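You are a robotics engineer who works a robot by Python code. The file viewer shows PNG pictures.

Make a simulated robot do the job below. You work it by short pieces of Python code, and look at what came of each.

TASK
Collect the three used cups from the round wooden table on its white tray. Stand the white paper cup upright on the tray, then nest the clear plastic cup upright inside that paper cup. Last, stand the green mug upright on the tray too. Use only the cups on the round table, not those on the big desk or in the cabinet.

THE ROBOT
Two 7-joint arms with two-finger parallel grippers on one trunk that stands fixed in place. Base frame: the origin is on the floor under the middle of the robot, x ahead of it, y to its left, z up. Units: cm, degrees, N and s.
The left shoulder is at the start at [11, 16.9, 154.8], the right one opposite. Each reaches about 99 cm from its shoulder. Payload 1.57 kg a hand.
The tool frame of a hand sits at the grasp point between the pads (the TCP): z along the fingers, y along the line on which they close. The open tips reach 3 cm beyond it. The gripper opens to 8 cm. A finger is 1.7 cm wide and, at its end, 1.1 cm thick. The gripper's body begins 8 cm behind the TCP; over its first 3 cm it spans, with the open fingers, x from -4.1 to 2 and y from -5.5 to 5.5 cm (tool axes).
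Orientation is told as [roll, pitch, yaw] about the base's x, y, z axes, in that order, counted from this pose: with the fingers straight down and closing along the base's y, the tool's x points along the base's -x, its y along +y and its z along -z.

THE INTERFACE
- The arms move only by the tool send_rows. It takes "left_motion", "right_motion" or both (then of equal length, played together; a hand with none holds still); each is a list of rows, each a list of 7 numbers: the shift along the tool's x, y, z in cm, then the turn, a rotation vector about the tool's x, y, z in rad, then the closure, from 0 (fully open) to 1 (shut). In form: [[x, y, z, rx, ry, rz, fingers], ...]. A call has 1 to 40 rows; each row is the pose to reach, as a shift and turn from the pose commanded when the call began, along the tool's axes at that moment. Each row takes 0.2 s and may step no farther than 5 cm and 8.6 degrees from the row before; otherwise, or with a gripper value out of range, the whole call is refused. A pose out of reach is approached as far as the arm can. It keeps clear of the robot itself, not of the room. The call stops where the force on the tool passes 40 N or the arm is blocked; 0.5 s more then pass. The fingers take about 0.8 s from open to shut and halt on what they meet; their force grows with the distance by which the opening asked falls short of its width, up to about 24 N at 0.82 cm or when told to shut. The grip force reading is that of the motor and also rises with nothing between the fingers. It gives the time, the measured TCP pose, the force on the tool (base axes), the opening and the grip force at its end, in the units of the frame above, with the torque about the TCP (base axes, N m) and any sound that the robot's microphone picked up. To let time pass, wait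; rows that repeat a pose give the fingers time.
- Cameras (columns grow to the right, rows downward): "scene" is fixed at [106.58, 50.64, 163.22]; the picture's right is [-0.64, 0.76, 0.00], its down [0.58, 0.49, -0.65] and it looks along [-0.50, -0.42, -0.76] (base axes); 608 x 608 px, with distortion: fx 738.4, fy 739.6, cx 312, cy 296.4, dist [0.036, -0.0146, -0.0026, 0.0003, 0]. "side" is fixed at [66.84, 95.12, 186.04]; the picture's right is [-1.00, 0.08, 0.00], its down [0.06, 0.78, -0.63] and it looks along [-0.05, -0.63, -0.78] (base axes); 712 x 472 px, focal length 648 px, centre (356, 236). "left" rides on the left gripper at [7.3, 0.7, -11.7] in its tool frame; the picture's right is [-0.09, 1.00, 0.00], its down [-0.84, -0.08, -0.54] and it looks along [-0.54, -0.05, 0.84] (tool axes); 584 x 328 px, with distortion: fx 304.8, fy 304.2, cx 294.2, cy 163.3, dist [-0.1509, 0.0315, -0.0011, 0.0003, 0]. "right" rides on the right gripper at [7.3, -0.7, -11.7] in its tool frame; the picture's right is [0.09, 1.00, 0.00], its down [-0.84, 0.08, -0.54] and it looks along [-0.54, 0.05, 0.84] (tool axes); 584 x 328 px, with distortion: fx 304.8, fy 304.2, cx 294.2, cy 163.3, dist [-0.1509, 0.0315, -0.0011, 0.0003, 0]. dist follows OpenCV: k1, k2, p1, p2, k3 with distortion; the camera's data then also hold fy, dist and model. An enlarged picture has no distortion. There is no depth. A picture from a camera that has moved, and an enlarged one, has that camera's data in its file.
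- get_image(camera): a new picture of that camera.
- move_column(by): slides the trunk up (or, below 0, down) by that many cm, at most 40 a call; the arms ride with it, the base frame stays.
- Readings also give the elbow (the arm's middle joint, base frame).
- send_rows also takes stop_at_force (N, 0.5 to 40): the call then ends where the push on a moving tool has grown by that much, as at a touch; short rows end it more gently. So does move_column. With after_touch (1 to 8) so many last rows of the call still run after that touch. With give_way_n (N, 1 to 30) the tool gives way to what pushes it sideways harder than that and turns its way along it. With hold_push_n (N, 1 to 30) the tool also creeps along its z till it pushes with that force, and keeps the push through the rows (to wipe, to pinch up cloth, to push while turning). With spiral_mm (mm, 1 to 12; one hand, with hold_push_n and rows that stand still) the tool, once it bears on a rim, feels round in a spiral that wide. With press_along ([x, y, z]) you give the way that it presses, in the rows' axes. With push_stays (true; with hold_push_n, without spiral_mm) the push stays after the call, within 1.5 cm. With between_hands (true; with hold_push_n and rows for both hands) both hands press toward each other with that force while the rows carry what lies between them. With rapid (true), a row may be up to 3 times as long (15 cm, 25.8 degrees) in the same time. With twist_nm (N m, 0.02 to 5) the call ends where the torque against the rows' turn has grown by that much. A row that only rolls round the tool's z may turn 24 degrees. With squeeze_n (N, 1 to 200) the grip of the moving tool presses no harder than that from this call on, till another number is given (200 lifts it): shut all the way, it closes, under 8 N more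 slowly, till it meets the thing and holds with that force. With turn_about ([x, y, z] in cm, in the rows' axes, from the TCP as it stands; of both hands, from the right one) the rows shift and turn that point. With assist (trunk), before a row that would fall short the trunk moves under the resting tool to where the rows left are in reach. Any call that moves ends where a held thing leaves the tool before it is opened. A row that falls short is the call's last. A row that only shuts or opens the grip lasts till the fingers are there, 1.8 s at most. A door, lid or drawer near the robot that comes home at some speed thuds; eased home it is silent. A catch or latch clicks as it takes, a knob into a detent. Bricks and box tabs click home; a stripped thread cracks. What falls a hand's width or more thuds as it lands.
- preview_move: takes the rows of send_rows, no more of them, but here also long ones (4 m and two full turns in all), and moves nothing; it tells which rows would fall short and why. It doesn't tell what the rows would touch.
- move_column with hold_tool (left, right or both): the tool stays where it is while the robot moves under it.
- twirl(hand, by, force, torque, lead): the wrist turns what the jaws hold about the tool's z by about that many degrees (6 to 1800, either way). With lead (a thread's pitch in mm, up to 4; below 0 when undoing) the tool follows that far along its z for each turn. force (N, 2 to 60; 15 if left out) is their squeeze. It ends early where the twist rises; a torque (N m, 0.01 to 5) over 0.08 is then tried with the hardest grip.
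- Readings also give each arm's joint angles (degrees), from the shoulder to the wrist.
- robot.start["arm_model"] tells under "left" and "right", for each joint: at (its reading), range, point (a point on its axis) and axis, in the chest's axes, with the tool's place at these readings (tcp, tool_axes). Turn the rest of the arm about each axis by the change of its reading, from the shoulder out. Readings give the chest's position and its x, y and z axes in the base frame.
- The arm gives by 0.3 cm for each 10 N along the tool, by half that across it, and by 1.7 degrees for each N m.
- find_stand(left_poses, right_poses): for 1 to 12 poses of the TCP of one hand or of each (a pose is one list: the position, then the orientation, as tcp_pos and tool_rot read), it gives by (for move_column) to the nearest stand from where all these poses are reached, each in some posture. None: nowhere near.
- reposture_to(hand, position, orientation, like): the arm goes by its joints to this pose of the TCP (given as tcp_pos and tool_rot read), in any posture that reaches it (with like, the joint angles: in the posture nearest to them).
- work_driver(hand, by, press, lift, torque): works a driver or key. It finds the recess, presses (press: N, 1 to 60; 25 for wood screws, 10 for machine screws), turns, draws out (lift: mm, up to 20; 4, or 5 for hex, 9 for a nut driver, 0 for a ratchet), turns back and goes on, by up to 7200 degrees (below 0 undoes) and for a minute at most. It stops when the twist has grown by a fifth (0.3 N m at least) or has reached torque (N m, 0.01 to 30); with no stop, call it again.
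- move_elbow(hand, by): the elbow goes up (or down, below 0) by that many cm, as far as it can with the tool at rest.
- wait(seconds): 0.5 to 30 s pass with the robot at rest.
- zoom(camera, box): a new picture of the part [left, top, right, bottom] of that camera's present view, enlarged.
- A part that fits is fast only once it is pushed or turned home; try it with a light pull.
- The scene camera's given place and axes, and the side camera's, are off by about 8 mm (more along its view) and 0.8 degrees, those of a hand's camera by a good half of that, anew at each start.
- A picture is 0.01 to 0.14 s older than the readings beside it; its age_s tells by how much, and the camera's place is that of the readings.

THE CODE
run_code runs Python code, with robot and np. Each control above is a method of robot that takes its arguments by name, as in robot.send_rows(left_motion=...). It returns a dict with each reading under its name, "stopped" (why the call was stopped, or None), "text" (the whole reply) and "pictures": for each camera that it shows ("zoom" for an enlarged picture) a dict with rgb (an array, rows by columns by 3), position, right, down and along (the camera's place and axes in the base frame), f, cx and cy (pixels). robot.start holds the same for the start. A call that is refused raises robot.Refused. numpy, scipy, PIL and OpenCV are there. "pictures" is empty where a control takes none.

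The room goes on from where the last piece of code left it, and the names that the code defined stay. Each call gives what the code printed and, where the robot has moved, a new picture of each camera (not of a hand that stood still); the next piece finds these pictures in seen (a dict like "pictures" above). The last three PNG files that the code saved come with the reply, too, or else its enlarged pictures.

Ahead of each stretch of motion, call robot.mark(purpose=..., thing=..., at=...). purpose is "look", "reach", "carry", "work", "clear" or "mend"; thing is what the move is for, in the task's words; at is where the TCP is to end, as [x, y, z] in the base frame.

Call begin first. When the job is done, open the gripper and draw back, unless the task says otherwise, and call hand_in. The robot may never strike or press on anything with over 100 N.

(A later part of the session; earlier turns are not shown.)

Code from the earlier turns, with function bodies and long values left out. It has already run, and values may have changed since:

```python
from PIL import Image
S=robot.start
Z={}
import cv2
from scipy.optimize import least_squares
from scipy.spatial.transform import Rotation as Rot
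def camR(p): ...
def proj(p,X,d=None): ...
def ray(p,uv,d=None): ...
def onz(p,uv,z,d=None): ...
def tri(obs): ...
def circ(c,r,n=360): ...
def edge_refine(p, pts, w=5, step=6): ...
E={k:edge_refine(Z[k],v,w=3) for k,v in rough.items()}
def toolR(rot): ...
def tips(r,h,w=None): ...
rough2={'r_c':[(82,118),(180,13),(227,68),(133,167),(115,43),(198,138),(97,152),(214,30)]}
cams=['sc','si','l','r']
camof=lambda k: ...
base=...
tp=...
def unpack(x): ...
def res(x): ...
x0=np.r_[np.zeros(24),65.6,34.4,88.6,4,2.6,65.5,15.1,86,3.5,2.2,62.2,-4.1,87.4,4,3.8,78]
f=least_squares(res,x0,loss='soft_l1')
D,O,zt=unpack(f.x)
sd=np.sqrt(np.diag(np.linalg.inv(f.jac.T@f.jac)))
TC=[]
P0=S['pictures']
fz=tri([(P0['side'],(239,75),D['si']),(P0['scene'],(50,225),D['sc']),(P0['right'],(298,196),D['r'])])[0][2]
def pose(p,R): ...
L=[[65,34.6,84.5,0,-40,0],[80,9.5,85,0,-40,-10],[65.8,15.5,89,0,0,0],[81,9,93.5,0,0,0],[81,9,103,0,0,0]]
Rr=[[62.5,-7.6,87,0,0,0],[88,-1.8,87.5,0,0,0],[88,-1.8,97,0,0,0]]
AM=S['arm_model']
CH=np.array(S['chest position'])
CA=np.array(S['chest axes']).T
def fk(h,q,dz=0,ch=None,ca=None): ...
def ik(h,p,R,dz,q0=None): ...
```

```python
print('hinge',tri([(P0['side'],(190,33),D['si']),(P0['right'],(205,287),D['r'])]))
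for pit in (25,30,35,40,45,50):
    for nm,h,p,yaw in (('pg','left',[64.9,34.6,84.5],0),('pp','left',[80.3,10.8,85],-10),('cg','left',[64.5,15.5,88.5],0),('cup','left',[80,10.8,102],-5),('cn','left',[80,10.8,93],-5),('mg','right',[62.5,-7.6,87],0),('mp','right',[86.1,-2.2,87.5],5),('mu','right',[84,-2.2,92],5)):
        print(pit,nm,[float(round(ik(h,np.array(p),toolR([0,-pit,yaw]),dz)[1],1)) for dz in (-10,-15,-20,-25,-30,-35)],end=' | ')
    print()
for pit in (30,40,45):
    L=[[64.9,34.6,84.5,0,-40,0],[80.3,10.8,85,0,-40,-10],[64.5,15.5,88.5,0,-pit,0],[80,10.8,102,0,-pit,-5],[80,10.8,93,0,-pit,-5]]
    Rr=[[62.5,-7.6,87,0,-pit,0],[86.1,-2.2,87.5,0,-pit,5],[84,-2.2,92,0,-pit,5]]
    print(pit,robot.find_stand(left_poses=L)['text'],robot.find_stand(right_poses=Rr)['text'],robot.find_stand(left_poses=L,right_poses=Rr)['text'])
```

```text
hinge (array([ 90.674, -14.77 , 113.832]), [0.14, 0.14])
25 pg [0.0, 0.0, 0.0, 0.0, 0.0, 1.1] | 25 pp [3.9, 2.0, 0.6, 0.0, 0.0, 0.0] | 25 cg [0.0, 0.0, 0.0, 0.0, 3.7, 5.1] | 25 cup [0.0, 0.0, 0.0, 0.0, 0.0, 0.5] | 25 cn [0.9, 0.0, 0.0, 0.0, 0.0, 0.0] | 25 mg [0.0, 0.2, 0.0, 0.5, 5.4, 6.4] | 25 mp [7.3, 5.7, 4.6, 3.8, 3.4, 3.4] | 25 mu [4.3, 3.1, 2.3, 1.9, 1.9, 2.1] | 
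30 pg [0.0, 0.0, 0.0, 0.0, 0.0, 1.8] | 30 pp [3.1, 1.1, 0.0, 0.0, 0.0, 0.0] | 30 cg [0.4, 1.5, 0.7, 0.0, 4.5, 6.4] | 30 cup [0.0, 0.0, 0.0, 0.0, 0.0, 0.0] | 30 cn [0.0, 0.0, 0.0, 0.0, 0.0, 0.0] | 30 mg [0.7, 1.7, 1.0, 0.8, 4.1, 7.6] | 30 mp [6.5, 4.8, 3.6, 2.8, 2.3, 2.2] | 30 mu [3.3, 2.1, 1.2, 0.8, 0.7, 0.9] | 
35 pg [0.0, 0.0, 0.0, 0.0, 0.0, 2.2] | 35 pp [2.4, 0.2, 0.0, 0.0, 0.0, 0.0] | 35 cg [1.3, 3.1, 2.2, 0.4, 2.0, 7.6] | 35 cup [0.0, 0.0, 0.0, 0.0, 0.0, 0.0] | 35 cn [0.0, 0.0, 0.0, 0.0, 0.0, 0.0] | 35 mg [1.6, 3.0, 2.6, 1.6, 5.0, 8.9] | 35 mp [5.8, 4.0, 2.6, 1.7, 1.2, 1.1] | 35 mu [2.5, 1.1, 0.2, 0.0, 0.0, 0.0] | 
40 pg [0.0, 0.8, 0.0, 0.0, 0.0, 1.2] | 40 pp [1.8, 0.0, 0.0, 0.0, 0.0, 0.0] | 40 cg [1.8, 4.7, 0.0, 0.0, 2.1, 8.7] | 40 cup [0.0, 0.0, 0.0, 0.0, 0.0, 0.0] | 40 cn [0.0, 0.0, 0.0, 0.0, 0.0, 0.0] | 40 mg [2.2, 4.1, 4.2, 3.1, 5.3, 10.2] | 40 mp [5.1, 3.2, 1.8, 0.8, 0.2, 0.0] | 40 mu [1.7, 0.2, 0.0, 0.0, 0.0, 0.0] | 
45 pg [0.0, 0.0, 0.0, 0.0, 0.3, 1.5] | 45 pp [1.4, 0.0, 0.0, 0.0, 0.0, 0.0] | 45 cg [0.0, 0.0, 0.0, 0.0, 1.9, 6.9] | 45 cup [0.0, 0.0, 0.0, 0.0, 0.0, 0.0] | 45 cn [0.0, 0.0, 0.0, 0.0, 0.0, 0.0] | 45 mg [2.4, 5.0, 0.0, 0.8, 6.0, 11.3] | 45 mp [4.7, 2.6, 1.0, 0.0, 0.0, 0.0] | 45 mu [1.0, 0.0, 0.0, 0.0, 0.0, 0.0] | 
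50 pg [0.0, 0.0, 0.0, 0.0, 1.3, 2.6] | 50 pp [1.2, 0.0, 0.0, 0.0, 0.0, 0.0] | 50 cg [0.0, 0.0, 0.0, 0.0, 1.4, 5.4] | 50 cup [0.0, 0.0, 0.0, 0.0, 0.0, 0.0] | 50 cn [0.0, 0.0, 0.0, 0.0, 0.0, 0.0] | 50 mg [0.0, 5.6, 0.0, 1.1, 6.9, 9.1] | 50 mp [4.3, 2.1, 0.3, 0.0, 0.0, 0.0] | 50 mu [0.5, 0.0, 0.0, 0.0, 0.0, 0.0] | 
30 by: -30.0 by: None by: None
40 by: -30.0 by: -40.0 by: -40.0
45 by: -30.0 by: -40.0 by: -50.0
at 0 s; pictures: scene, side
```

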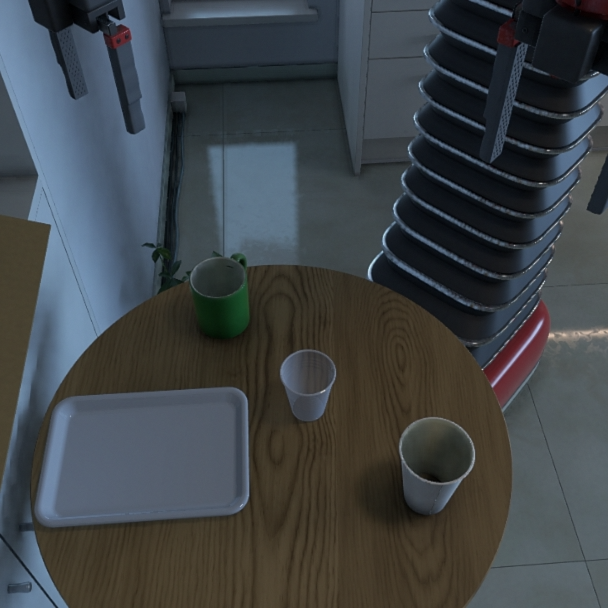

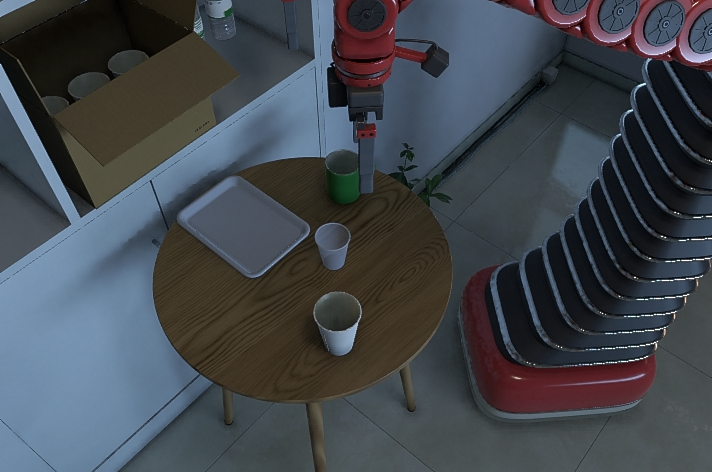

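```python
def ikb(h,p,R,dz):
    best=None
    for q0 in ([30,20,0,20,0,-30,0],[50,25,-20,20,30,-30,0],[10,20,10,20,-30,-30,0],AM[h]['at']):
        m=AM[h]; lo,hi=np.array(m['range']).T; mid=(lo+hi)/2; hw=(hi-lo)/2
        def r(q):
            P,T,_=fk(h,q,dz); return np.r_[P-p,20*Rot.from_matrix(T@R.T).as_rotvec(),0.05*((q-mid)/hw)**3]
        s=least_squares(r,np.clip(q0,lo+.1,hi-.1),bounds=(lo,hi))
        if best is None or s.cost<best.cost: best=s
    return best.x,np.linalg.norm(best.fun[:6])
for dz in (-25,-30,-35):
    print('dz',dz)
    for nm,h,p,pit,yaw in (('pg','left',[64.9,34.6,84.5],40,0),('pp','left',[80.3,10.8,85],40,-10),('cg','left',[64.5,15.5,88.5],30,0),('cup','left',[79,10.8,102],30,-5),('cn','left',[79,10.8,93],30,-5),('mg','right',[62.5,-7.6,87],45,0),('mp','right',[85,-2.2,87.5],45,10),('mu','right',[84,-2.2,92],45,10)):
        q,e=ikb(h,np.array(p),toolR([0,-pit,yaw]),dz); pts=fk(h,q,dz)[2]
        print(' ',nm,round(e,2),q.round(0),'elbow',pts[3].round(0),'wrist',pts[5].round(0))
# table outline
tb=onz(P0['side'],[(153,285),(300,157),(453,270),(300,402),(200,375),(420,358),(415,195)],zt,D['si'])
ft=least_squares(lambda x:np.linalg.norm(tb[:,:2]-x[:2],axis=1)-x[2],[78,20,30]);print(ft.x,ft.fun)
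```

```text
dz -25
  pg 0.0 [ 12.  11.  26.  27.  59. -31.   7.] elbow [33. 37. 96.] wrist [ 51.  35. 101.]
  pp 0.0 [-24.  25.  19.   3.  28. -18. -29.] elbow [ 50.  12. 110.] wrist [ 67.  13. 101.]
  cg 0.0 [-16.  13.  31.  29.  62. -38.  36.] elbow [ 40.  27. 101.] wrist [ 54.  15. 107.]
  cup 0.0 [-28.  31.  19.   7.   5. -30. -14.] elbow [ 49.   9. 120.] wrist [ 68.  12. 121.]
  cn 0.0 [-27.  28.  19.   5.  11. -26. -15.] elbow [ 50.  10. 116.] wrist [ 68.  12. 112.]
  mg 0.0 [  0.  11. -29.  34. -57. -34. -37.] elbow [33.  4. 95.] wrist [ 47.  -8. 102.]
  mp 0.0 [-23.  24.  11.   9.  10. -21.  -5.] elbow [ 50.  -7. 105.] wrist [ 70.  -5. 103.]
  mu 0.0 [-32.  25.  18.  10.  15. -24.  -7.] elbow [ 49.  -7. 107.] wrist [ 69.  -5. 107.]
dz -30
  pg 0.0 [ 13.  13.  28.  28.  66. -34.  11.] elbow [34. 38. 94.] wrist [ 51.  35. 101.]
  pp 0.0 [-28.  27.  22.   3.  25. -20. -29.] elbow [ 49.  11. 109.] wrist [ 67.  13. 101.]
  cg 0.0 [-19.  16.  36.  28.  70. -39.  36.] elbow [ 40.  27. 100.] wrist [ 54.  15. 107.]
  cup 0.0 [-25.  33.  16.   7.   2. -33. -13.] elbow [ 49.   9. 118.] wrist [ 68.  12. 121.]
  cn 0.0 [-28.  30.  20.   6.   8. -28. -15.] elbow [ 49.   9. 113.] wrist [ 68.  12. 112.]
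  mg 0.0 [ -2.  14. -30.  34. -69. -36. -41.] elbow [35.  5. 93.] wrist [ 47.  -8. 102.]
  mp 0.0 [-28.  25.  14.   9.  12. -24.  -6.] elbow [ 50.  -7. 103.] wrist [ 70.  -5. 103.]
  mu 0.0 [-34.  27.  19.  10.  14. -26.  -8.] elbow [ 49.  -6. 105.] wrist [ 69.  -5. 107.]
dz -35
  pg 0.0 [ 13.  16.  29.  29.  72. -36.  14.] elbow [35. 39. 92.] wrist [ 51.  35. 101.]
  pp 0.0 [-32.  28.  25.   5.  22. -23. -27.] elbow [ 48.  11. 105.] wrist [ 67.  13. 101.]
  cg 2.11 [-15.  18.  36.  29.  77. -39.  36.] elbow [40. 28. 97.] wrist [ 53.  17. 105.]
  cup 0.0 [-19.  35.  11.   7.  -1. -34. -10.] elbow [ 50.  10. 116.] wrist [ 68.  12. 121.]
  cn 0.0 [-27.  32.  18.   7.   4. -31. -14.] elbow [ 49.   9. 111.] wrist [ 68.  12. 112.]
  mg 0.0 [ -3.  18. -31.  34. -79. -38. -44.] elbow [37.  6. 92.] wrist [ 47.  -8. 102.]
  mp 0.0 [-30.  27.  15.  10.  11. -26.  -7.] elbow [ 50.  -6. 100.] wrist [ 70.  -5. 103.]
  mu 0.0 [ 17.  27. -22.  12. -15. -29.   8.] elbow [ 51. -11. 101.] wrist [ 69.  -5. 107.]
[71.927 15.343 30.811] [-0.119  0.339 -0.219 -0.303  0.044  0.608 -0.349]
at 0 s; pictures: none, as the robot has not moved
```

```python
from scipy.interpolate import PchipInterpolator
from scipy.spatial.transform import Slerp
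st=dict(S)
def upd(r):
    for k,v in r.items():
        if k!='pictures': st[k]=v
    return r
def cur(h): return np.array(st[h+'_tcp_pos'],float),toolR(st[h+'_tool_rot'])
def TR(pit,yaw,roll=0): return toolR([roll,-pit,yaw])
def torows(h,poses,base=None):
    p0,R0=base or cur(h)
    return [[*map(float,R0.T@(np.array(p)-p0)),*map(float,Rot.from_matrix(R0.T@R).as_rotvec()),float(g)] for p,R,g in poses]
def W(p,pit,yaw,g=0,roll=0): return (np.array(p,float),TR(pit,yaw,roll),g)
for dz in (22,25,28,32):
    o=np.array([0,0,dz])
    wl=[W([59.5,34.6,95],30,-5),W([59.5,35,91.2],40,-5),W([65.25,34.6,84.3],40,-5),W([67,33,92],40,-5),W([78,13,92],40,-15),W([78.7,9.5,84.6],40,-15),W([73,11,92],40,-15),W([64,15.8,95],25,-15),W([64.8,15.7,88.3],25,-15),W([66,15.5,101],25,-15),W([78.3,9.5,101],25,-15),W([78.3,9.5,92.5],25,-15)]
    wr=[W([60,-7.6,94],42,5),W([62,-7.6,87],42,5),W([62,-7.6,92],42,5),W([84,-2.2,91],42,10),W([85.5,-2.2,87.3],42,10)]
    print(dz,'L',robot.preview_move(left_motion=torows('left',[(p+o,R,g) for p,R,g in wl]))['text'])
    print(dz,'R',robot.preview_move(right_motion=torows('right',[(p+o,R,g) for p,R,g in wr]))['text'])
```

```text
22 L left hand would fall short: row 1, 2, 3, 4, 5, 6, 7, 8, 9, 10, 11 (row 1: joint 3, 6 at its end (1 is at the shoulder); short by 10.2 cm and 25.0 degrees; another posture of the arm reaches the last pose; with assist the robot looks for a place from which the rows are in reach)
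22 R right hand would fall short: row 1 (row 1: joint 3, 6 at its end (1 is at the shoulder); short by 8.4 cm and 29.0 degrees; another posture of the arm reaches the last pose; with assist the robot looks for a place from which the rows are in reach)
25 L left hand would fall short: row 1, 2, 3, 4, 5, 6, 7, 8, 9, 10, 11 (row 1: joint 3, 6 at its end (1 is at the shoulder); short by 7.7 cm and 25.0 degrees; another posture of the arm reaches the last pose; with assist the robot looks for a place from which the rows are in reach)
25 R right hand would fall short: row 1, 2, 3, 4 (row 1: joint 3, 6 at its end (1 is at the shoulder); short by 8.0 cm and 30.0 degrees; another posture of the arm reaches the last pose; with assist the robot looks for a place from which the rows are in reach)
28 L left hand would fall short: row 1, 2, 3, 4, 5, 6, 7, 8, 9, 10, 11 (row 1: joint 3, 6 at its end (1 is at the shoulder); short by 5.3 cm and 25.0 degrees; another posture of the arm reaches the last pose; with assist the robot looks for a place from which the rows are in reach)
28 R right hand would fall short: row 1, 2, 3, 4 (row 1: joint 3, 6 at its end (1 is at the shoulder); short by 8.1 cm and 30.0 degrees; another posture of the arm reaches the last pose; with assist the robot looks for a place from which the rows are in reach)
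32 L left hand would fall short: row 1, 2, 3, 4, 5, 6, 7, 8, 9, 10, 11 (row 1: joint 3, 6 at its end (1 is at the shoulder); short by 2.6 cm and 24.0 degrees; another posture of the arm reaches the last pose; with assist the robot looks for a place from which the rows are in reach)
32 R right hand would fall short: row 1, 2, 3, 4 (row 1: joint 3, 6 at its end (1 is at the shoulder); short by 9.0 cm and 30.0 degrees; another posture of the arm reaches the last pose; with assist the robot looks for a place from which the rows are in reach)
at 0 s; pictures: scene, side
```

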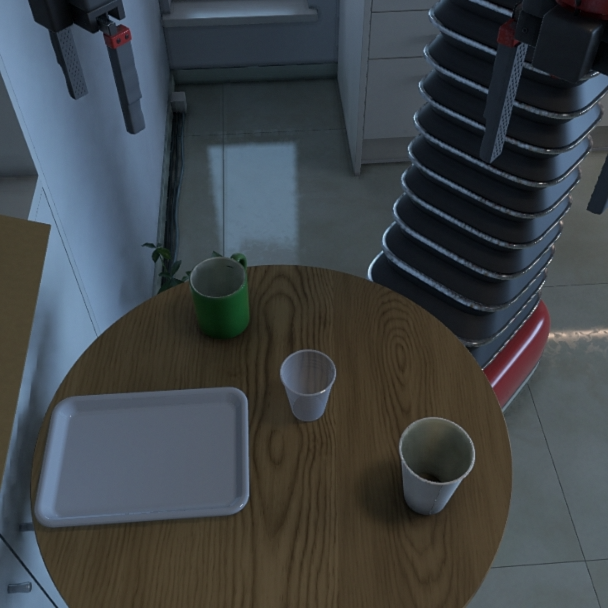

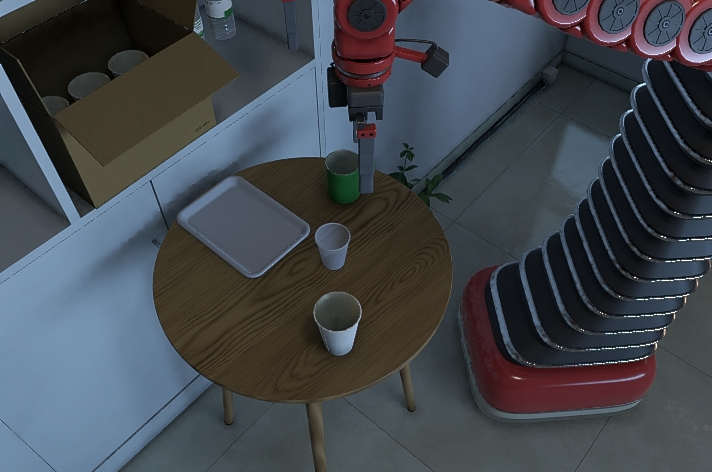

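```python
def ik_q3(h,p,R,dz,q3,q0s):
    m=AM[h]; lo,hi=np.array(m['range']).T; idx=[0,1,3,4,5,6]; out=[]
    for q0 in q0s:
        def full(x): 
            q=np.zeros(7);q[idx]=x;q[2]=q3;return q
        def r(x):
            P,T,_=fk(h,full(x),dz); return np.r_[P-p,20*Rot.from_matrix(T@R.T).as_rotvec()]
        s=least_squares(r,np.clip(np.array(q0,float)[idx],lo[idx]+.1,hi[idx]-.1),bounds=(lo[idx],hi[idx]),max_nfev=40)
        if np.linalg.norm(s.fun)<.1:
            q=full(s.x)
            if not any(np.abs(q-o).max()<2 for o in out): out.append(q)
    return out
import time
t0=time.time()
def scan(h,p,pit,yaw,dz,q3s=(-34,-24,-12,0,12,24,34)):
    print(h,p,pit,yaw,dz)
    for q3 in q3s:
        for q in ik_q3(h,np.array(p),TR(pit,yaw),dz,q3,[[20-q3,15,0,25,q3*1.5,-30,0],[20-q3,33,0,-10,0,-10,0]]):
            print('    ',q.round(0),fk(h,q,dz)[2][3].round(0))
for a in (([59.5,35,91.2],40,-5),([65.25,34.6,84.3],40,-5),([78.7,9.5,84.6],40,-15),([64.8,15.7,88.3],25,-15),([64,15.8,95],25,-15),([78.3,9.5,101],25,-15)):
    scan('left',*a,-25)
print(time.time()-t0)
```

```text
left [59.5, 35, 91.2] 40 -5 -25
     [ 28.  15.  24.  32.  78. -37.  16.] [30. 43. 98.]
     [ 18.  13.  34.  30.  85. -32.  13.] [ 28.  42. 102.]
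left [65.25, 34.6, 84.3] 40 -5 -25
     [ 56.   8. -34.  28. -36. -36. -66.] [42. 19. 99.]
     [ 75.  29. -34.  -8.  16.  -7. -26.] [ 42.  38. 117.]
     [ 49.  31. -24. -15. -34.   3.  30.] [ 49.  30. 119.]
     [ 26.  12.  12.  30.  47. -37.  -5.] [35. 36. 91.]
     [ 14.  12.  24.  27.  61. -32.  -1.] [33. 37. 96.]
     [  1.  10.  34.  22.  72. -27.  -7.] [ 32.  36. 100.]
     [  -6.   28.   34.  -12.   67.  -15. -119.] [ 41.  32. 117.]
left [78.7, 9.5, 84.6] 40 -15 -25
     [ 26.  15. -24.  19. -22. -29. -22.] [46. 12. 99.]
     [ 30.  27. -24.  -1. -12. -13.   7.] [ 51.  17. 113.]
     [ 12.  16. -12.  22.  -7. -32. -18.] [47. 12. 96.]
     [ 16.  29. -12.  -4.   6. -10. -12.] [ 53.  16. 116.]
     [  1.  16.   0.  22.  10. -33. -11.] [47. 15. 95.]
     [  3.  29.   0.  -6.  25.  -9. -37.] [ 54.  16. 116.]
     [-12.  17.  12.  20.  26. -30.  -7.] [47. 16. 97.]
     [-12.  28.  12.  -4.  34. -12. -49.] [ 52.  15. 115.]
     [-29.  20.  24.  11.  38. -24. -21.] [ 46.  13. 104.]
     [-30.  23.  24.   5.  37. -20. -35.] [ 48.  12. 109.]
left [64.8, 15.7, 88.3] 25 -15 -25
     [ 48.  36. -34. -10.  25. -12. -10.] [ 46.  20. 124.]
     [ 36.  36. -24. -14.  32.  -8. -28.] [ 49.  20. 126.]
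     [ -2.  35.  12. -16.  28.  -7. -62.] [ 50.  22. 126.]
     [-19.  35.  24. -12.  11. -11. -53.] [ 47.  19. 125.]
     [-19.  14.  34.  25.  69. -37.  12.] [ 40.  27. 103.]
     [-36.  34.  34.  -7.   9. -17. -53.] [ 44.  16. 122.]
left [64, 15.8, 95] 25 -15 -25
left [78.3, 9.5, 101] 25 -15 -25
     [ 30.  30. -24.  10.  -2. -34.   2.] [ 51.  17. 117.]
     [ 15.  35. -12.  -0.   9. -26.  -5.] [ 52.  15. 126.]
     [ -1.  35.   0.  -1.   6. -25. -14.] [ 51.  13. 127.]
     [-16.  27.  12.  15.  14. -39. -13.] [ 52.  12. 113.]
     [-18.  33.  12.   3.   5. -29. -21.] [ 51.  11. 123.]
4.286209344863892
at 0 s; pictures: none, as the robot has not moved
```

```python
def ax(pit,yaw): return TR(pit,yaw)[:,2]
def pv(h,ws,dz=0):
    o=np.array([0,0,dz])
    return robot.preview_move(**{h+'_motion':torows(h,[(p+o,R,g) for p,R,g in ws])})['text']
PC=np.array([65.88,34.59]); CC=np.array([65.83,15.47]); MC=np.array([62.5,-3.88]); PP=np.array([79.3,9.5])
def leftplan(p1,y1,y2,p2,y3,y4):
    a=ax(p1,y1); g=np.r_[PC,83.5]-1.0*a; b=ax(p1,y2); pl=np.r_[PP,83.8]-1.0*b
    c=ax(p2,y3); cg=np.r_[CC,85.8]-3*c; d=ax(p2,y4); cn=np.r_[PP,90.2]-3*d
    return [W(g-9*a,p1,y1),W(g,p1,y1),W(g+[1,-1,5],p1,y1),W(pl+[0,1,4],p1,y2),W(pl,p1,y2),W(pl-9*b,p1,y2),W(cg+[0,0,6],p2,y3),W(cg,p2,y3),W(cg+[5,-2,13],p2,(y3+y4)/2),W(cn+[0,0,8.5],p2,y4),W(cn,p2,y4)]
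for dz in (15,20,25):
    for y1 in (-30,-50,-70):
        print(dz,y1,pv('left',leftplan(38,y1,-25,18,-45,-20),dz))
```

```text
15 -30 left hand would fall short: row 1, 2, 3, 4, 5, 6, 7, 8 (row 1: joint 3, 6 at its end (1 is at the shoulder); short by 19.1 cm and 40.0 degrees; another posture of the arm reaches the last pose; with assist the robot looks for a place from which the rows are in reach)
15 -50 left hand would fall short: row 1, 2 (row 1: joint 3, 6 at its end (1 is at the shoulder); short by 17.8 cm and 48.0 degrees; another posture of the arm reaches the last pose; with assist the robot looks for a place from which the rows are in reach)
15 -70 left hand would fall short: row 1, 2, 3 (row 1: the arm can't take that pose from this posture; short by 0.9 cm and 3.0 degrees; another posture of the arm reaches the last pose; with assist the robot looks for a place from which the rows are in reach)
20 -30 left hand would fall short: row 1, 2, 3, 4, 5, 6, 7 (row 1: joint 3, 6 at its end (1 is at the shoulder); short by 14.7 cm and 40.0 degrees; another posture of the arm reaches the last pose; with assist the robot looks for a place from which the rows are in reach)
20 -50 left hand would fall short: row 1, 2, 7 (row 1: joint 3, 6 at its end (1 is at the shoulder); short by 13.5 cm and 46.0 degrees; another posture of the arm reaches the last pose; with assist the robot looks for a place from which the rows are in reach)
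20 -70 left hand would fall short: row 6, 7, 8, 9 (row 6: joint 2, 3 at its end (1 is at the shoulder); short by 3.9 cm and 0.0 degrees; another posture of the arm reaches the last pose; with assist the robot looks for a place from which the rows are in reach)
25 -30 left hand would fall short: row 1, 2, 3, 4, 7, 8, 9 (row 1: joint 3, 6 at its end (1 is at the shoulder); short by 10.5 cm and 39.0 degrees; another posture of the arm reaches the last pose; with assist the robot looks for a place from which the rows are in reach)
25 -50 left hand would fall short: row 1, 2, 7, 8, 9 (row 1: joint 3, 6 at its end (1 is at the shoulder); short by 9.3 cm and 44.0 degrees; another posture of the arm reaches the last pose; with assist the robot looks for a place from which the rows are in reach)
25 -70 left hand would fall short: row 6, 7, 8, 9 (row 6: joint 2, 3 at its end (1 is at the shoulder); short by 6.2 cm and 0.0 degrees; another posture of the arm reaches the last pose; with assist the robot looks for a place from which the rows are in reach)
at 0 s; pictures: scene, side
```

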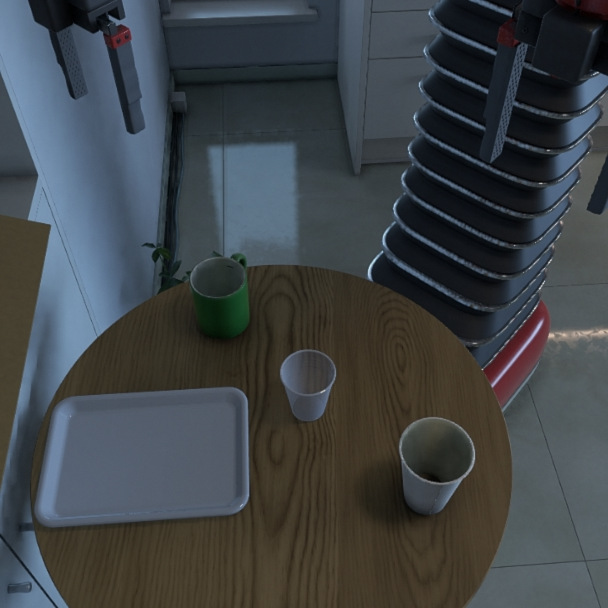

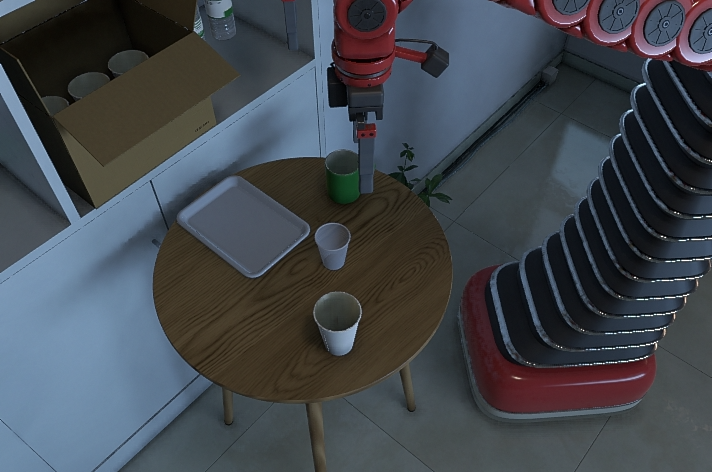

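```python
import re,itertools
def short(t):
    m=re.search(r'short: (row [\d, ]+)\((.*?)degrees',t)
    return 'OK' if not m else m.group(1)+m.group(2).replace('(1 is at the shoulder)','')
t0=time.time()
for dz in (18,21,24):
    for y1,y2,p2,y3,y4 in ((-70,-45,18,-70,-30),(-70,-45,25,-80,-35),(-75,-55,25,-90,-45),(-70,-45,15,-90,-20),(-70,-45,35,-80,-45)):
        print(dz,y1,y2,p2,y3,y4,short(pv('left',leftplan(38,y1,y2,p2,y3,y4),dz)))
print(time.time()-t0)
```

```text
18 -70 -45 18 -70 -30 row 2 row 2: the arm can't take that pose from this posture; short by 8.9 cm and 0.0 
18 -70 -45 25 -80 -35 row 2 row 2: the arm can't take that pose from this posture; short by 8.9 cm and 0.0 
18 -75 -55 25 -90 -45 row 1, 2, 3, 5 row 1: the arm can't take that pose from this posture; short by 1.6 cm and 6.0 
18 -70 -45 15 -90 -20 row 2 row 2: the arm can't take that pose from this posture; short by 8.9 cm and 0.0 
18 -70 -45 35 -80 -45 row 2 row 2: the arm can't take that pose from this posture; short by 8.9 cm and 0.0 
21 -70 -45 18 -70 -30 row 7, 8, 9 row 7: joint 2, 3 at its end ; short by 4.4 cm and 13.0 
21 -70 -45 25 -80 -35 OK
21 -75 -55 25 -90 -45 row 1, 2, 3 row 1: the arm can't take that pose from this posture; short by 1.0 cm and 5.0 
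21 -70 -45 15 -90 -20 OK
21 -70 -45 35 -80 -45 OK
24 -70 -45 18 -70 -30 OK
24 -70 -45 25 -80 -35 OK
24 -75 -55 25 -90 -45 row 1, 2 row 1: the arm can't take that pose from this posture; short by 0.6 cm and 3.0 
24 -70 -45 15 -90 -20 OK
24 -70 -45 35 -80 -45 OK
2.9916677474975586
at 0 s; pictures: scene, side
```

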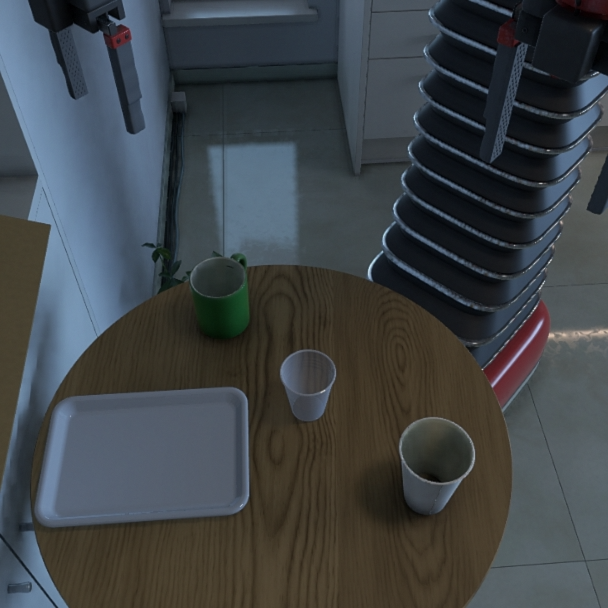

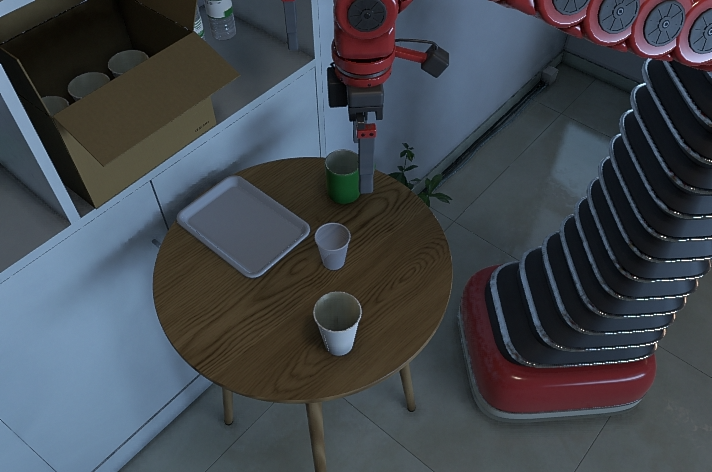

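```python
TCn=np.array([84.68,5.12]); U=np.array([.703,-.711]); V=np.array([.711,.703])
def d2(a): return np.array([np.cos(np.radians(a)),np.sin(np.radians(a))])
def rightplan(pit,y1,y2,side,MP):
    a=ax(pit,y1); g=np.r_[MC+3.7*d2(y1+90*side),86.6]-1.0*a
    b=ax(pit,y2); pl=np.r_[MP+3.7*d2(y2+90*side),86.9]-1.0*b
    return [W(g+[0,0,6],pit,y1),W(g,pit,y1),W(g+[1,0,4],pit,y1),W(pl+[0,0,3],pit,y2),W(pl,pit,y2),W(pl+[-2,0,6],pit,y2)]
for dz in (24,28):
  for uv in ((2,-1.8),(3.5,-1.5)):
    MP=TCn+uv[0]*U+uv[1]*V
    for pit,y1,y2,side in ((40,70,15,-1),(45,70,15,-1),(50,70,15,-1),(45,90,15,-1),(45,50,15,-1),(45,80,35,1),(45,100,35,1)):
        print(dz,MP.round(1),pit,y1,y2,side,short(pv('right',rightplan(pit,y1,y2,side,MP),dz)))
```

```text
24 [84.8  2.4] 40 70 15 -1 OK
24 [84.8  2.4] 45 70 15 -1 OK
24 [84.8  2.4] 50 70 15 -1 OK
24 [84.8  2.4] 45 90 15 -1 OK
24 [84.8  2.4] 45 50 15 -1 OK
24 [84.8  2.4] 45 80 35 1 row 1, 2, 3, 4 row 1: joint 3, 6 at its end ; short by 8.9 cm and 60.0 
24 [84.8  2.4] 45 100 35 1 row 1, 2 row 1: joint 3, 6 at its end ; short by 7.2 cm and 60.0 
24 [86.1  1.6] 40 70 15 -1 OK
24 [86.1  1.6] 45 70 15 -1 OK
24 [86.1  1.6] 50 70 15 -1 OK
24 [86.1  1.6] 45 90 15 -1 OK
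24 [86.1  1.6] 45 50 15 -1 OK
24 [86.1  1.6] 45 80 35 1 row 1, 2, 3, 4 row 1: joint 3, 6 at its end ; short by 8.9 cm and 60.0 
24 [86.1  1.6] 45 100 35 1 row 1, 2 row 1: joint 3, 6 at its end ; short by 7.2 cm and 60.0 
28 [84.8  2.4] 40 70 15 -1 row 1 row 1: joint 3, 6 at its end ; short by 2.1 cm and 28.0 
28 [84.8  2.4] 45 70 15 -1 row 1 row 1: joint 3, 6 at its end ; short by 2.3 cm and 33.0 
28 [84.8  2.4] 50 70 15 -1 row 1 row 1: joint 3, 6 at its end ; short by 2.4 cm and 33.0 
28 [84.8  2.4] 45 90 15 -1 OK
28 [84.8  2.4] 45 50 15 -1 row 1, 2 row 1: joint 3, 6 at its end ; short by 3.7 cm and 38.0 
28 [84.8  2.4] 45 80 35 1 row 1, 2, 3, 4 row 1: joint 3, 6 at its end ; short by 8.7 cm and 60.0 
28 [84.8  2.4] 45 100 35 1 row 1, 2, 3 row 1: joint 3, 6 at its end ; short by 7.2 cm and 62.0 
28 [86.1  1.6] 40 70 15 -1 row 1 row 1: joint 3, 6 at its end ; short by 2.1 cm and 28.0 
28 [86.1  1.6] 45 70 15 -1 row 1 row 1: joint 3, 6 at its end ; short by 2.3 cm and 33.0 
28 [86.1  1.6] 50 70 15 -1 row 1 row 1: joint 3, 6 at its end ; short by 2.4 cm and 33.0 
28 [86.1  1.6] 45 90 15 -1 OK
28 [86.1  1.6] 45 50 15 -1 row 1, 2 row 1: joint 3, 6 at its end ; short by 3.7 cm and 38.0 
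28 [86.1  1.6] 45 80 35 1 row 1, 2, 3, 4 row 1: joint 3, 6 at its end ; short by 8.7 cm and 60.0 
28 [86.1  1.6] 45 100 35 1 row 1, 2, 3 row 1: joint 3, 6 at its end ; short by 7.2 cm and 62.0
at 0 s; pictures: scene, side
```

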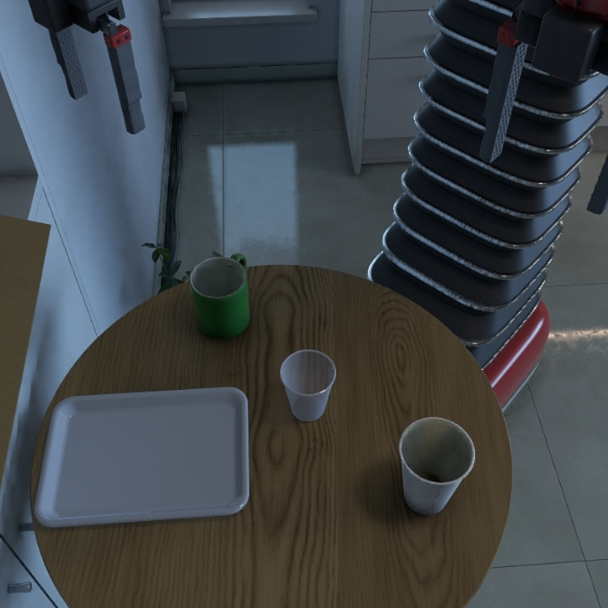

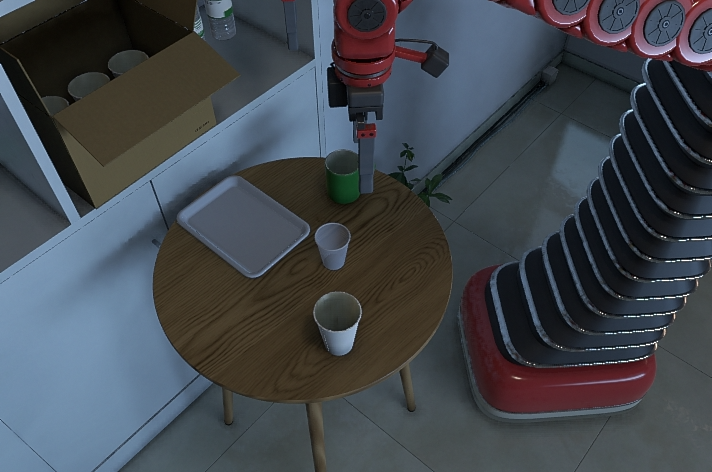

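```python
from scipy.interpolate import CubicSpline
def path(ws,start,v=3.0,w=7.0,ease=True,gr=None):
    # ws: waypoints (p,R,g); smooth curve through them, eased at both ends
    pts=[start]+ws
    Pp=np.array([a[0] for a in pts]); R0=pts[0][1]
    Rv=np.array([Rot.from_matrix(R0.T@a[1]).as_rotvec() for a in pts]); G=np.array([a[2] for a in pts],float)
    seg=[max(np.linalg.norm(Pp[i+1]-Pp[i])/v,np.degrees(Rot.from_matrix(pts[i][1].T@pts[i+1][1]).magnitude())/w,.3) for i in range(len(ws))]
    s=np.r_[0,np.cumsum(seg)]
    fp=PchipInterpolator(s,Pp); fr=PchipInterpolator(s,Rv); fg=PchipInterpolator(s,G)
    ss=np.linspace(0,s[-1],600); PP_=fp(ss); RR=Rot.from_rotvec(fr(ss))
    dl=np.maximum(np.linalg.norm(np.diff(PP_,axis=0),axis=1)/v,np.degrees((RR[:-1].inv()*RR[1:]).magnitude())/w)+1e-6
    Lc=np.r_[0,np.cumsum(dl)]; n=int(np.ceil(Lc[-1]))+(2 if ease else 0)
    wt=np.ones(n)
    if ease and n>=4: wt[0]=.4;wt[1]=.8;wt[-2]=.6;wt[-1]=.25
    tt=np.interp(np.cumsum(wt)/wt.sum()*Lc[-1],Lc,ss)
    return [(fp(t),R0@Rot.from_rotvec(fr(t)).as_matrix(),float(np.clip(fg(t),0,1))) for t in tt]
def boxpts(x,y,z,s=.4):
    return np.array(np.meshgrid(*[np.linspace(a,b,max(2,int((b-a)/s)+1)) for a,b in (x,y,z)])).reshape(3,-1).T
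def hand(g,h='left'):
    w=4*(1-g); parts={}
    parts['f']=np.vstack([boxpts((-.85,.85),(w,w+1.1),(0,3)),boxpts((-.85,.85),(w,w+1.6),(-8,0)),boxpts((-.85,.85),(-w-1.1,-w),(0,3)),boxpts((-.85,.85),(-w-1.6,-w),(-8,0))])
    parts['b']=np.vstack([boxpts((-4.1,2),(-5.5,5.5),(-11,-8),1),boxpts((-4.5,4.5),(-5.5,5.5),(-22,-11),1.5)])
    parts['c']=boxpts((5,11),(-3,3),(-16,-10),1)
    return parts
def conedist(X,c,z0,z1,r0,r1):
    r=np.linalg.norm(X[:,:2]-c,axis=1); z=X[:,2]
    dr=r-(r0+(r1-r0)*np.clip((z-z0)/(z1-z0),0,1)); dz=z-z1
    return np.where((dr>0)&(dz>0),np.hypot(dr,dz),np.maximum(dr,dz))
def clear(poses,obs,h='left'):
    out={}
    for i,(p,R,g) in enumerate(poses):
        for pn,X in hand(g,h).items():
            X=X@R.T+p
            ds={on:min(conedist(X,*o).min() for o in os) for on,os in obs.items()}
            ds['table']=X[:,2].min()-zt
            uu=(X[:,:2]-[81.54,-6.38])@U; vv=(X[:,:2]-[81.54,-6.38])@V
            ds['flap']=np.sqrt(np.minimum(uu,0)**2+np.minimum(vv,0)**2+(X[:,2]-109.7-.33*np.maximum(uu,0))**2).min()
            for on,d in ds.items():
                if d<out.get(pn+'-'+on,(6,))[0]: out[pn+'-'+on]=(round(float(d),2),i)
    return out
def paper(c,z=zt): return [(c,z,z+11.15,2.66,4.02),(c,z+10.85,z+11.15,4.23,4.23)][:1]+[]
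def rimdist(poses,c,z,r):
    C=circ([c[0],c[1],z],r,90); m=99
    for p,R,g in poses:
        X=hand(g)['f']@R.T+p
        m=min(m,np.hypot(np.linalg.norm(X[:,:2]-c,axis=1)-r,X[:,2]-z).min())
    return round(float(m),2)
OBS={'paper':paper(PC),'plastic':[(CC,zt,86.5,2.2,3.54)],'mug':[(MC,zt,87.55,4,4)]}
a1=ax(38,-70); G1=np.r_[PC,83.5]-1.0*a1; pre=G1-9*a1
p0,R0=cur('left'); start=(p0-[0,0,24],R0,0)
pa=path([W(pre-2*a1+[0,0,2],33,-60),W(pre,38,-70)],start)
pb=path([W(G1,38,-70)],pa[-1],v=2)
print(len(pa),len(pb),clear(pa,OBS),clear(pb,OBS),rimdist(pa+pb,PC,89.2,4.23))
PP=TCn-6.6*U+1.2*V; b1=ax(38,-45); PL=np.r_[PP,83.8]-1.0*b1
pc=path([W(G1+[1,-1,3.5],38,-68),W(PL+[-1.5,3,4],38,-47),W(PL+[0,0,1],38,-45)],pb[-1])
print(PP,len(pc),clear(pc,{k:OBS[k] for k in('plastic','mug')}))
print(short(pv('left',pa+pb+pc,24)))
```

```text
14 7 {'f-paper': (1.4, 13)} {'f-paper': (0.48, 6), 'f-table': (3.19, 6), 'b-paper': (1.97, 6)} 0.9
[80.893 10.656] 13 {'f-table': (4.32, 0), 'f-plastic': (2.28, 6), 'c-plastic': (0.95, 12), 'b-plastic': (4.99, 12)}
OK
at 0 s; pictures: scene, side
```

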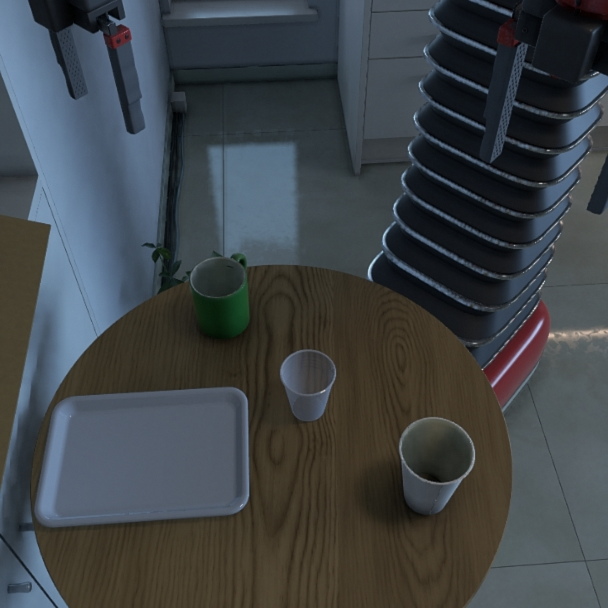

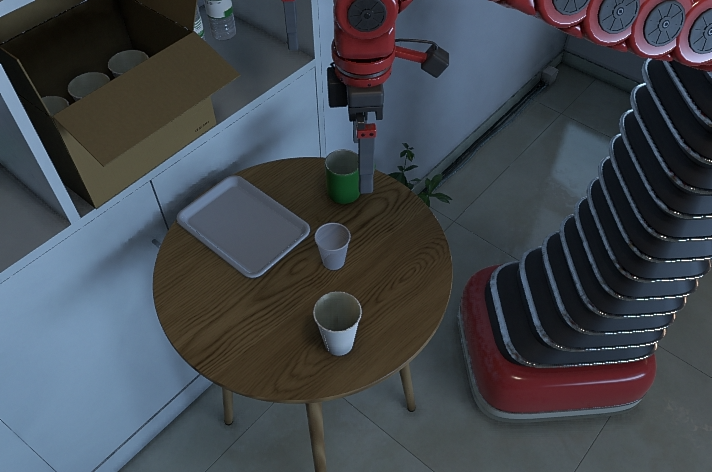

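```python
z=robot.zoom(camera='side',box=[300,0,470,200])['pictures']['zoom']
im=np.clip(z['rgb'].astype(float)*1.6,0,255).astype(np.uint8).copy()
p0,R0=cur('left')
for pn,X in hand(0).items():
    if pn=='f': continue
    for u,v in proj(z,X@R0.T+p0,D['si']): cv2.circle(im,(int(u),int(v)),0,(0,255,0) if pn=='b' else (255,255,0),-1)
Image.fromarray(cv2.resize(im,None,fx=1.6,fy=1.6)).save('hand.png')
for uv in ((480,150),(455,185),(497,115),(505,145)):
    c,v=ray(z,uv,D['si']); t=(p0[1]+.7-c[1])/v[0,1]; print(uv,R0.T@(c+t*v[0]-p0))
```

```text
(480, 150) [  8.159   0.677 -12.898]
(455, 185) [  7.134   0.681 -10.947]
(497, 115) [  8.77    0.674 -14.795]
(505, 145) [  9.32    0.677 -13.108]
at 0 s; pictures: hand.png
```

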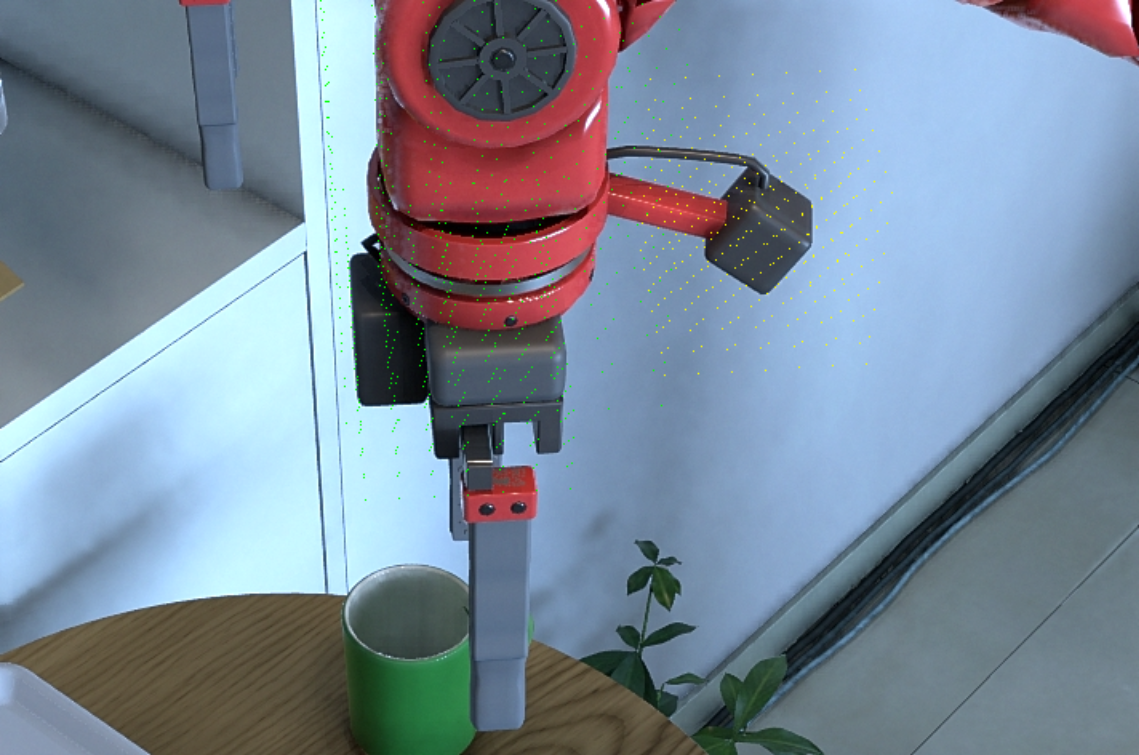

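```python
_hand=hand
def hand(g,h='left'):
    P=_hand(g,h); s=.7 if h=='left' else -.7
    P['c']=np.vstack([boxpts((6.2,9.7),(s-1.8,s+1.8),(-15,-10.8),.8),boxpts((3,7),(s-.8,s+.8),(-16,-13),.8)]); return P
def show(r,h=None):
    print('stopped:',r['stopped'],'t',r.get('t'))
    for hh in ([h] if h else ['left','right']):
        print(hh,{k[len(hh)+1:]:v for k,v in r.items() if k.startswith(hh+'_')})
    for l in r['text'].split('\n'):
        if not l.startswith(('left_','right_','t:')): print('  >',l)
robot.mark(purpose='reach',thing='white paper cup',at=[float(x) for x in G1.round(1)])
r=upd(robot.move_column(by=-24)); show(r)
start=(*cur('left'),0)
pa=path([W(pre-2*a1+[0,0,2],33,-60),W(pre,38,-70)],start)
pb=path([W(G1,38,-70)],pa[-1],v=2)
b1=ax(38,-50); PL=np.r_[PP,83.8]-1.0*b1
pc=path([W(G1+[1,-1,3.5],38,-68),W(PL+[-1,3,4],38,-52),W(PL+[0,0,1],38,-50),W(PL,38,-50)],pb[-1])
print(clear(pa,OBS),clear(pc,{k:OBS[k] for k in('plastic','mug')}))
print(short(pv('left',pa+pb+pc)))
```

```text
stopped: None t 3.3
left {'tcp_pos': [61.7, 35.56, 105.32], 'tool_rot': [-0.1, 0.1, 0.0], 'wrist_force': [-0.3, -0.2, -0.6], 'ft_torque': [0.01, 0.02, 0.01], 'grip_width': 8.0, 'finger_force': 0.0, 'joint angles': [69.4, 37.3, -30.2, 4.7, 21.7, -39.4, -0.1], 'elbow': [42.34, 35.64, 127.29]}
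right {'tcp_pos': [70.82, -7.54, 96.44], 'tool_rot': [0.0, 0.1, 0.0], 'wrist_force': [0.0, 0.3, 0.2], 'ft_torque': [0.01, -0.02, -0.04], 'grip_width': 7.99, 'finger_force': 0.1, 'joint angles': [14.7, 33.7, -15.8, 1.2, 6.0, -34.7, 17.8], 'elbow': [52.01, -13.7, 122.08]}
  > trunk travel left (down, up): [-62.2, 26.8]
  > chest position: [0.43, 0.05, 122.49]
  > chest axes: [[1.0, 0.0, -0.0032], [0.0, 1.0, -0.0008], [0.0032, 0.0008, 1.0]]
{'f-paper': (1.4, 13)} {'f-table': (3.49, 13), 'f-plastic': (2.76, 7), 'c-plastic': (4.01, 13), 'b-plastic': (4.0, 13)}
OK
at 3 s; pictures: scene, right, left, side
```

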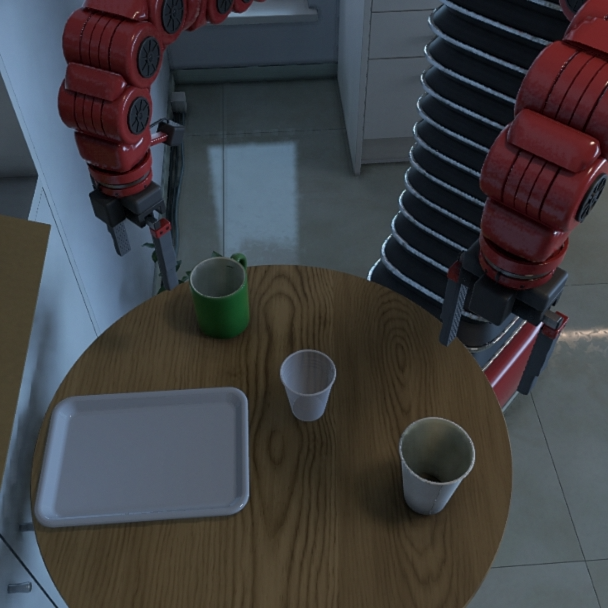

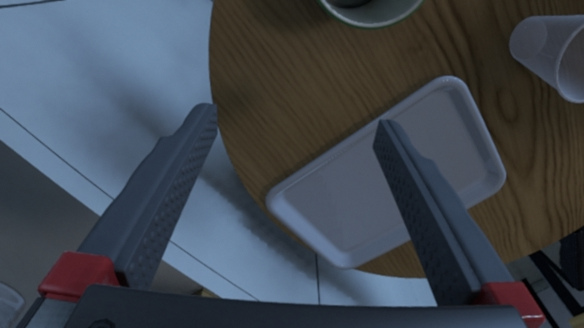

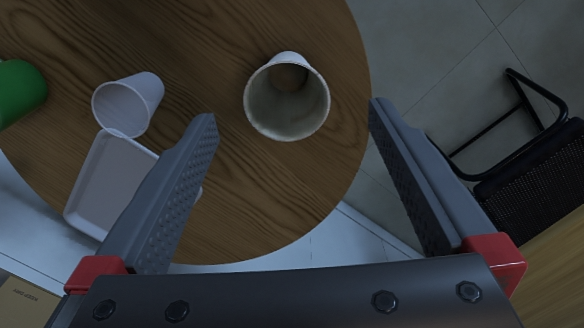

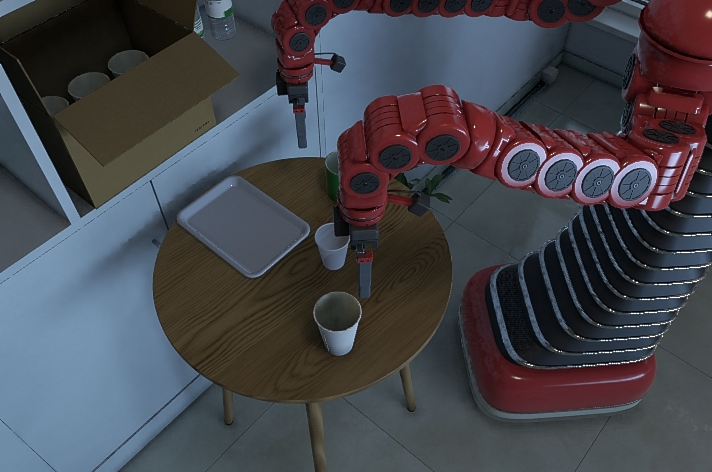

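```python
S1=dict(st); P1=dict(seen)
Z['l1_p']=robot.zoom(camera='left',box=[230,40,345,150])['pictures']['zoom']
Z['l1_c']=robot.zoom(camera='left',box=[75,55,180,150])['pictures']['zoom']
Z['sc1_lf']=robot.zoom(camera='scene',box=[425,270,565,410])['pictures']['zoom']
print(proj(Z['l1_p'],circ([*O['p'][:3]],O['p'][3],8),D['l']).round(0).tolist())
print(proj(Z['l1_c'],circ([*O['c'][:3]],O['c'][3],8),D['l']).round(0).tolist())
print(proj(Z['sc1_lf'],tips(S1,'left'),D['sc']).round(0).tolist())
print(proj(P1['left'],tips(S1,'left'),D['l']).round(0).tolist())
print(proj(P1['right'],tips(S1,'right'),D['r']).round(0).tolist())
```

```text
[[301.0, 307.0], [381.0, 269.0], [414.0, 186.0], [372.0, 100.0], [273.0, 69.0], [185.0, 118.0], [164.0, 208.0], [214.0, 283.0]]
[[318.0, 294.0], [373.0, 263.0], [375.0, 196.0], [318.0, 129.0], [232.0, 106.0], [174.0, 143.0], [180.0, 214.0], [240.0, 275.0]]
[[97.0, 338.0], [137.0, 294.0], [58.0, 313.0], [98.0, 270.0], [393.0, 524.0], [432.0, 476.0], [436.0, 551.0], [474.0, 503.0]]
[[221.0, 143.0], [214.0, 115.0], [202.0, 144.0], [194.0, 117.0], [365.0, 130.0], [366.0, 101.0], [385.0, 129.0], [386.0, 100.0]]
[[223.0, 136.0], [223.0, 106.0], [203.0, 134.0], [201.0, 105.0], [369.0, 148.0], [376.0, 120.0], [388.0, 149.0], [396.0, 122.0]]
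at 3 s; pictures: 110_zoom.png, 111_zoom.png, 112_zoom.png
```

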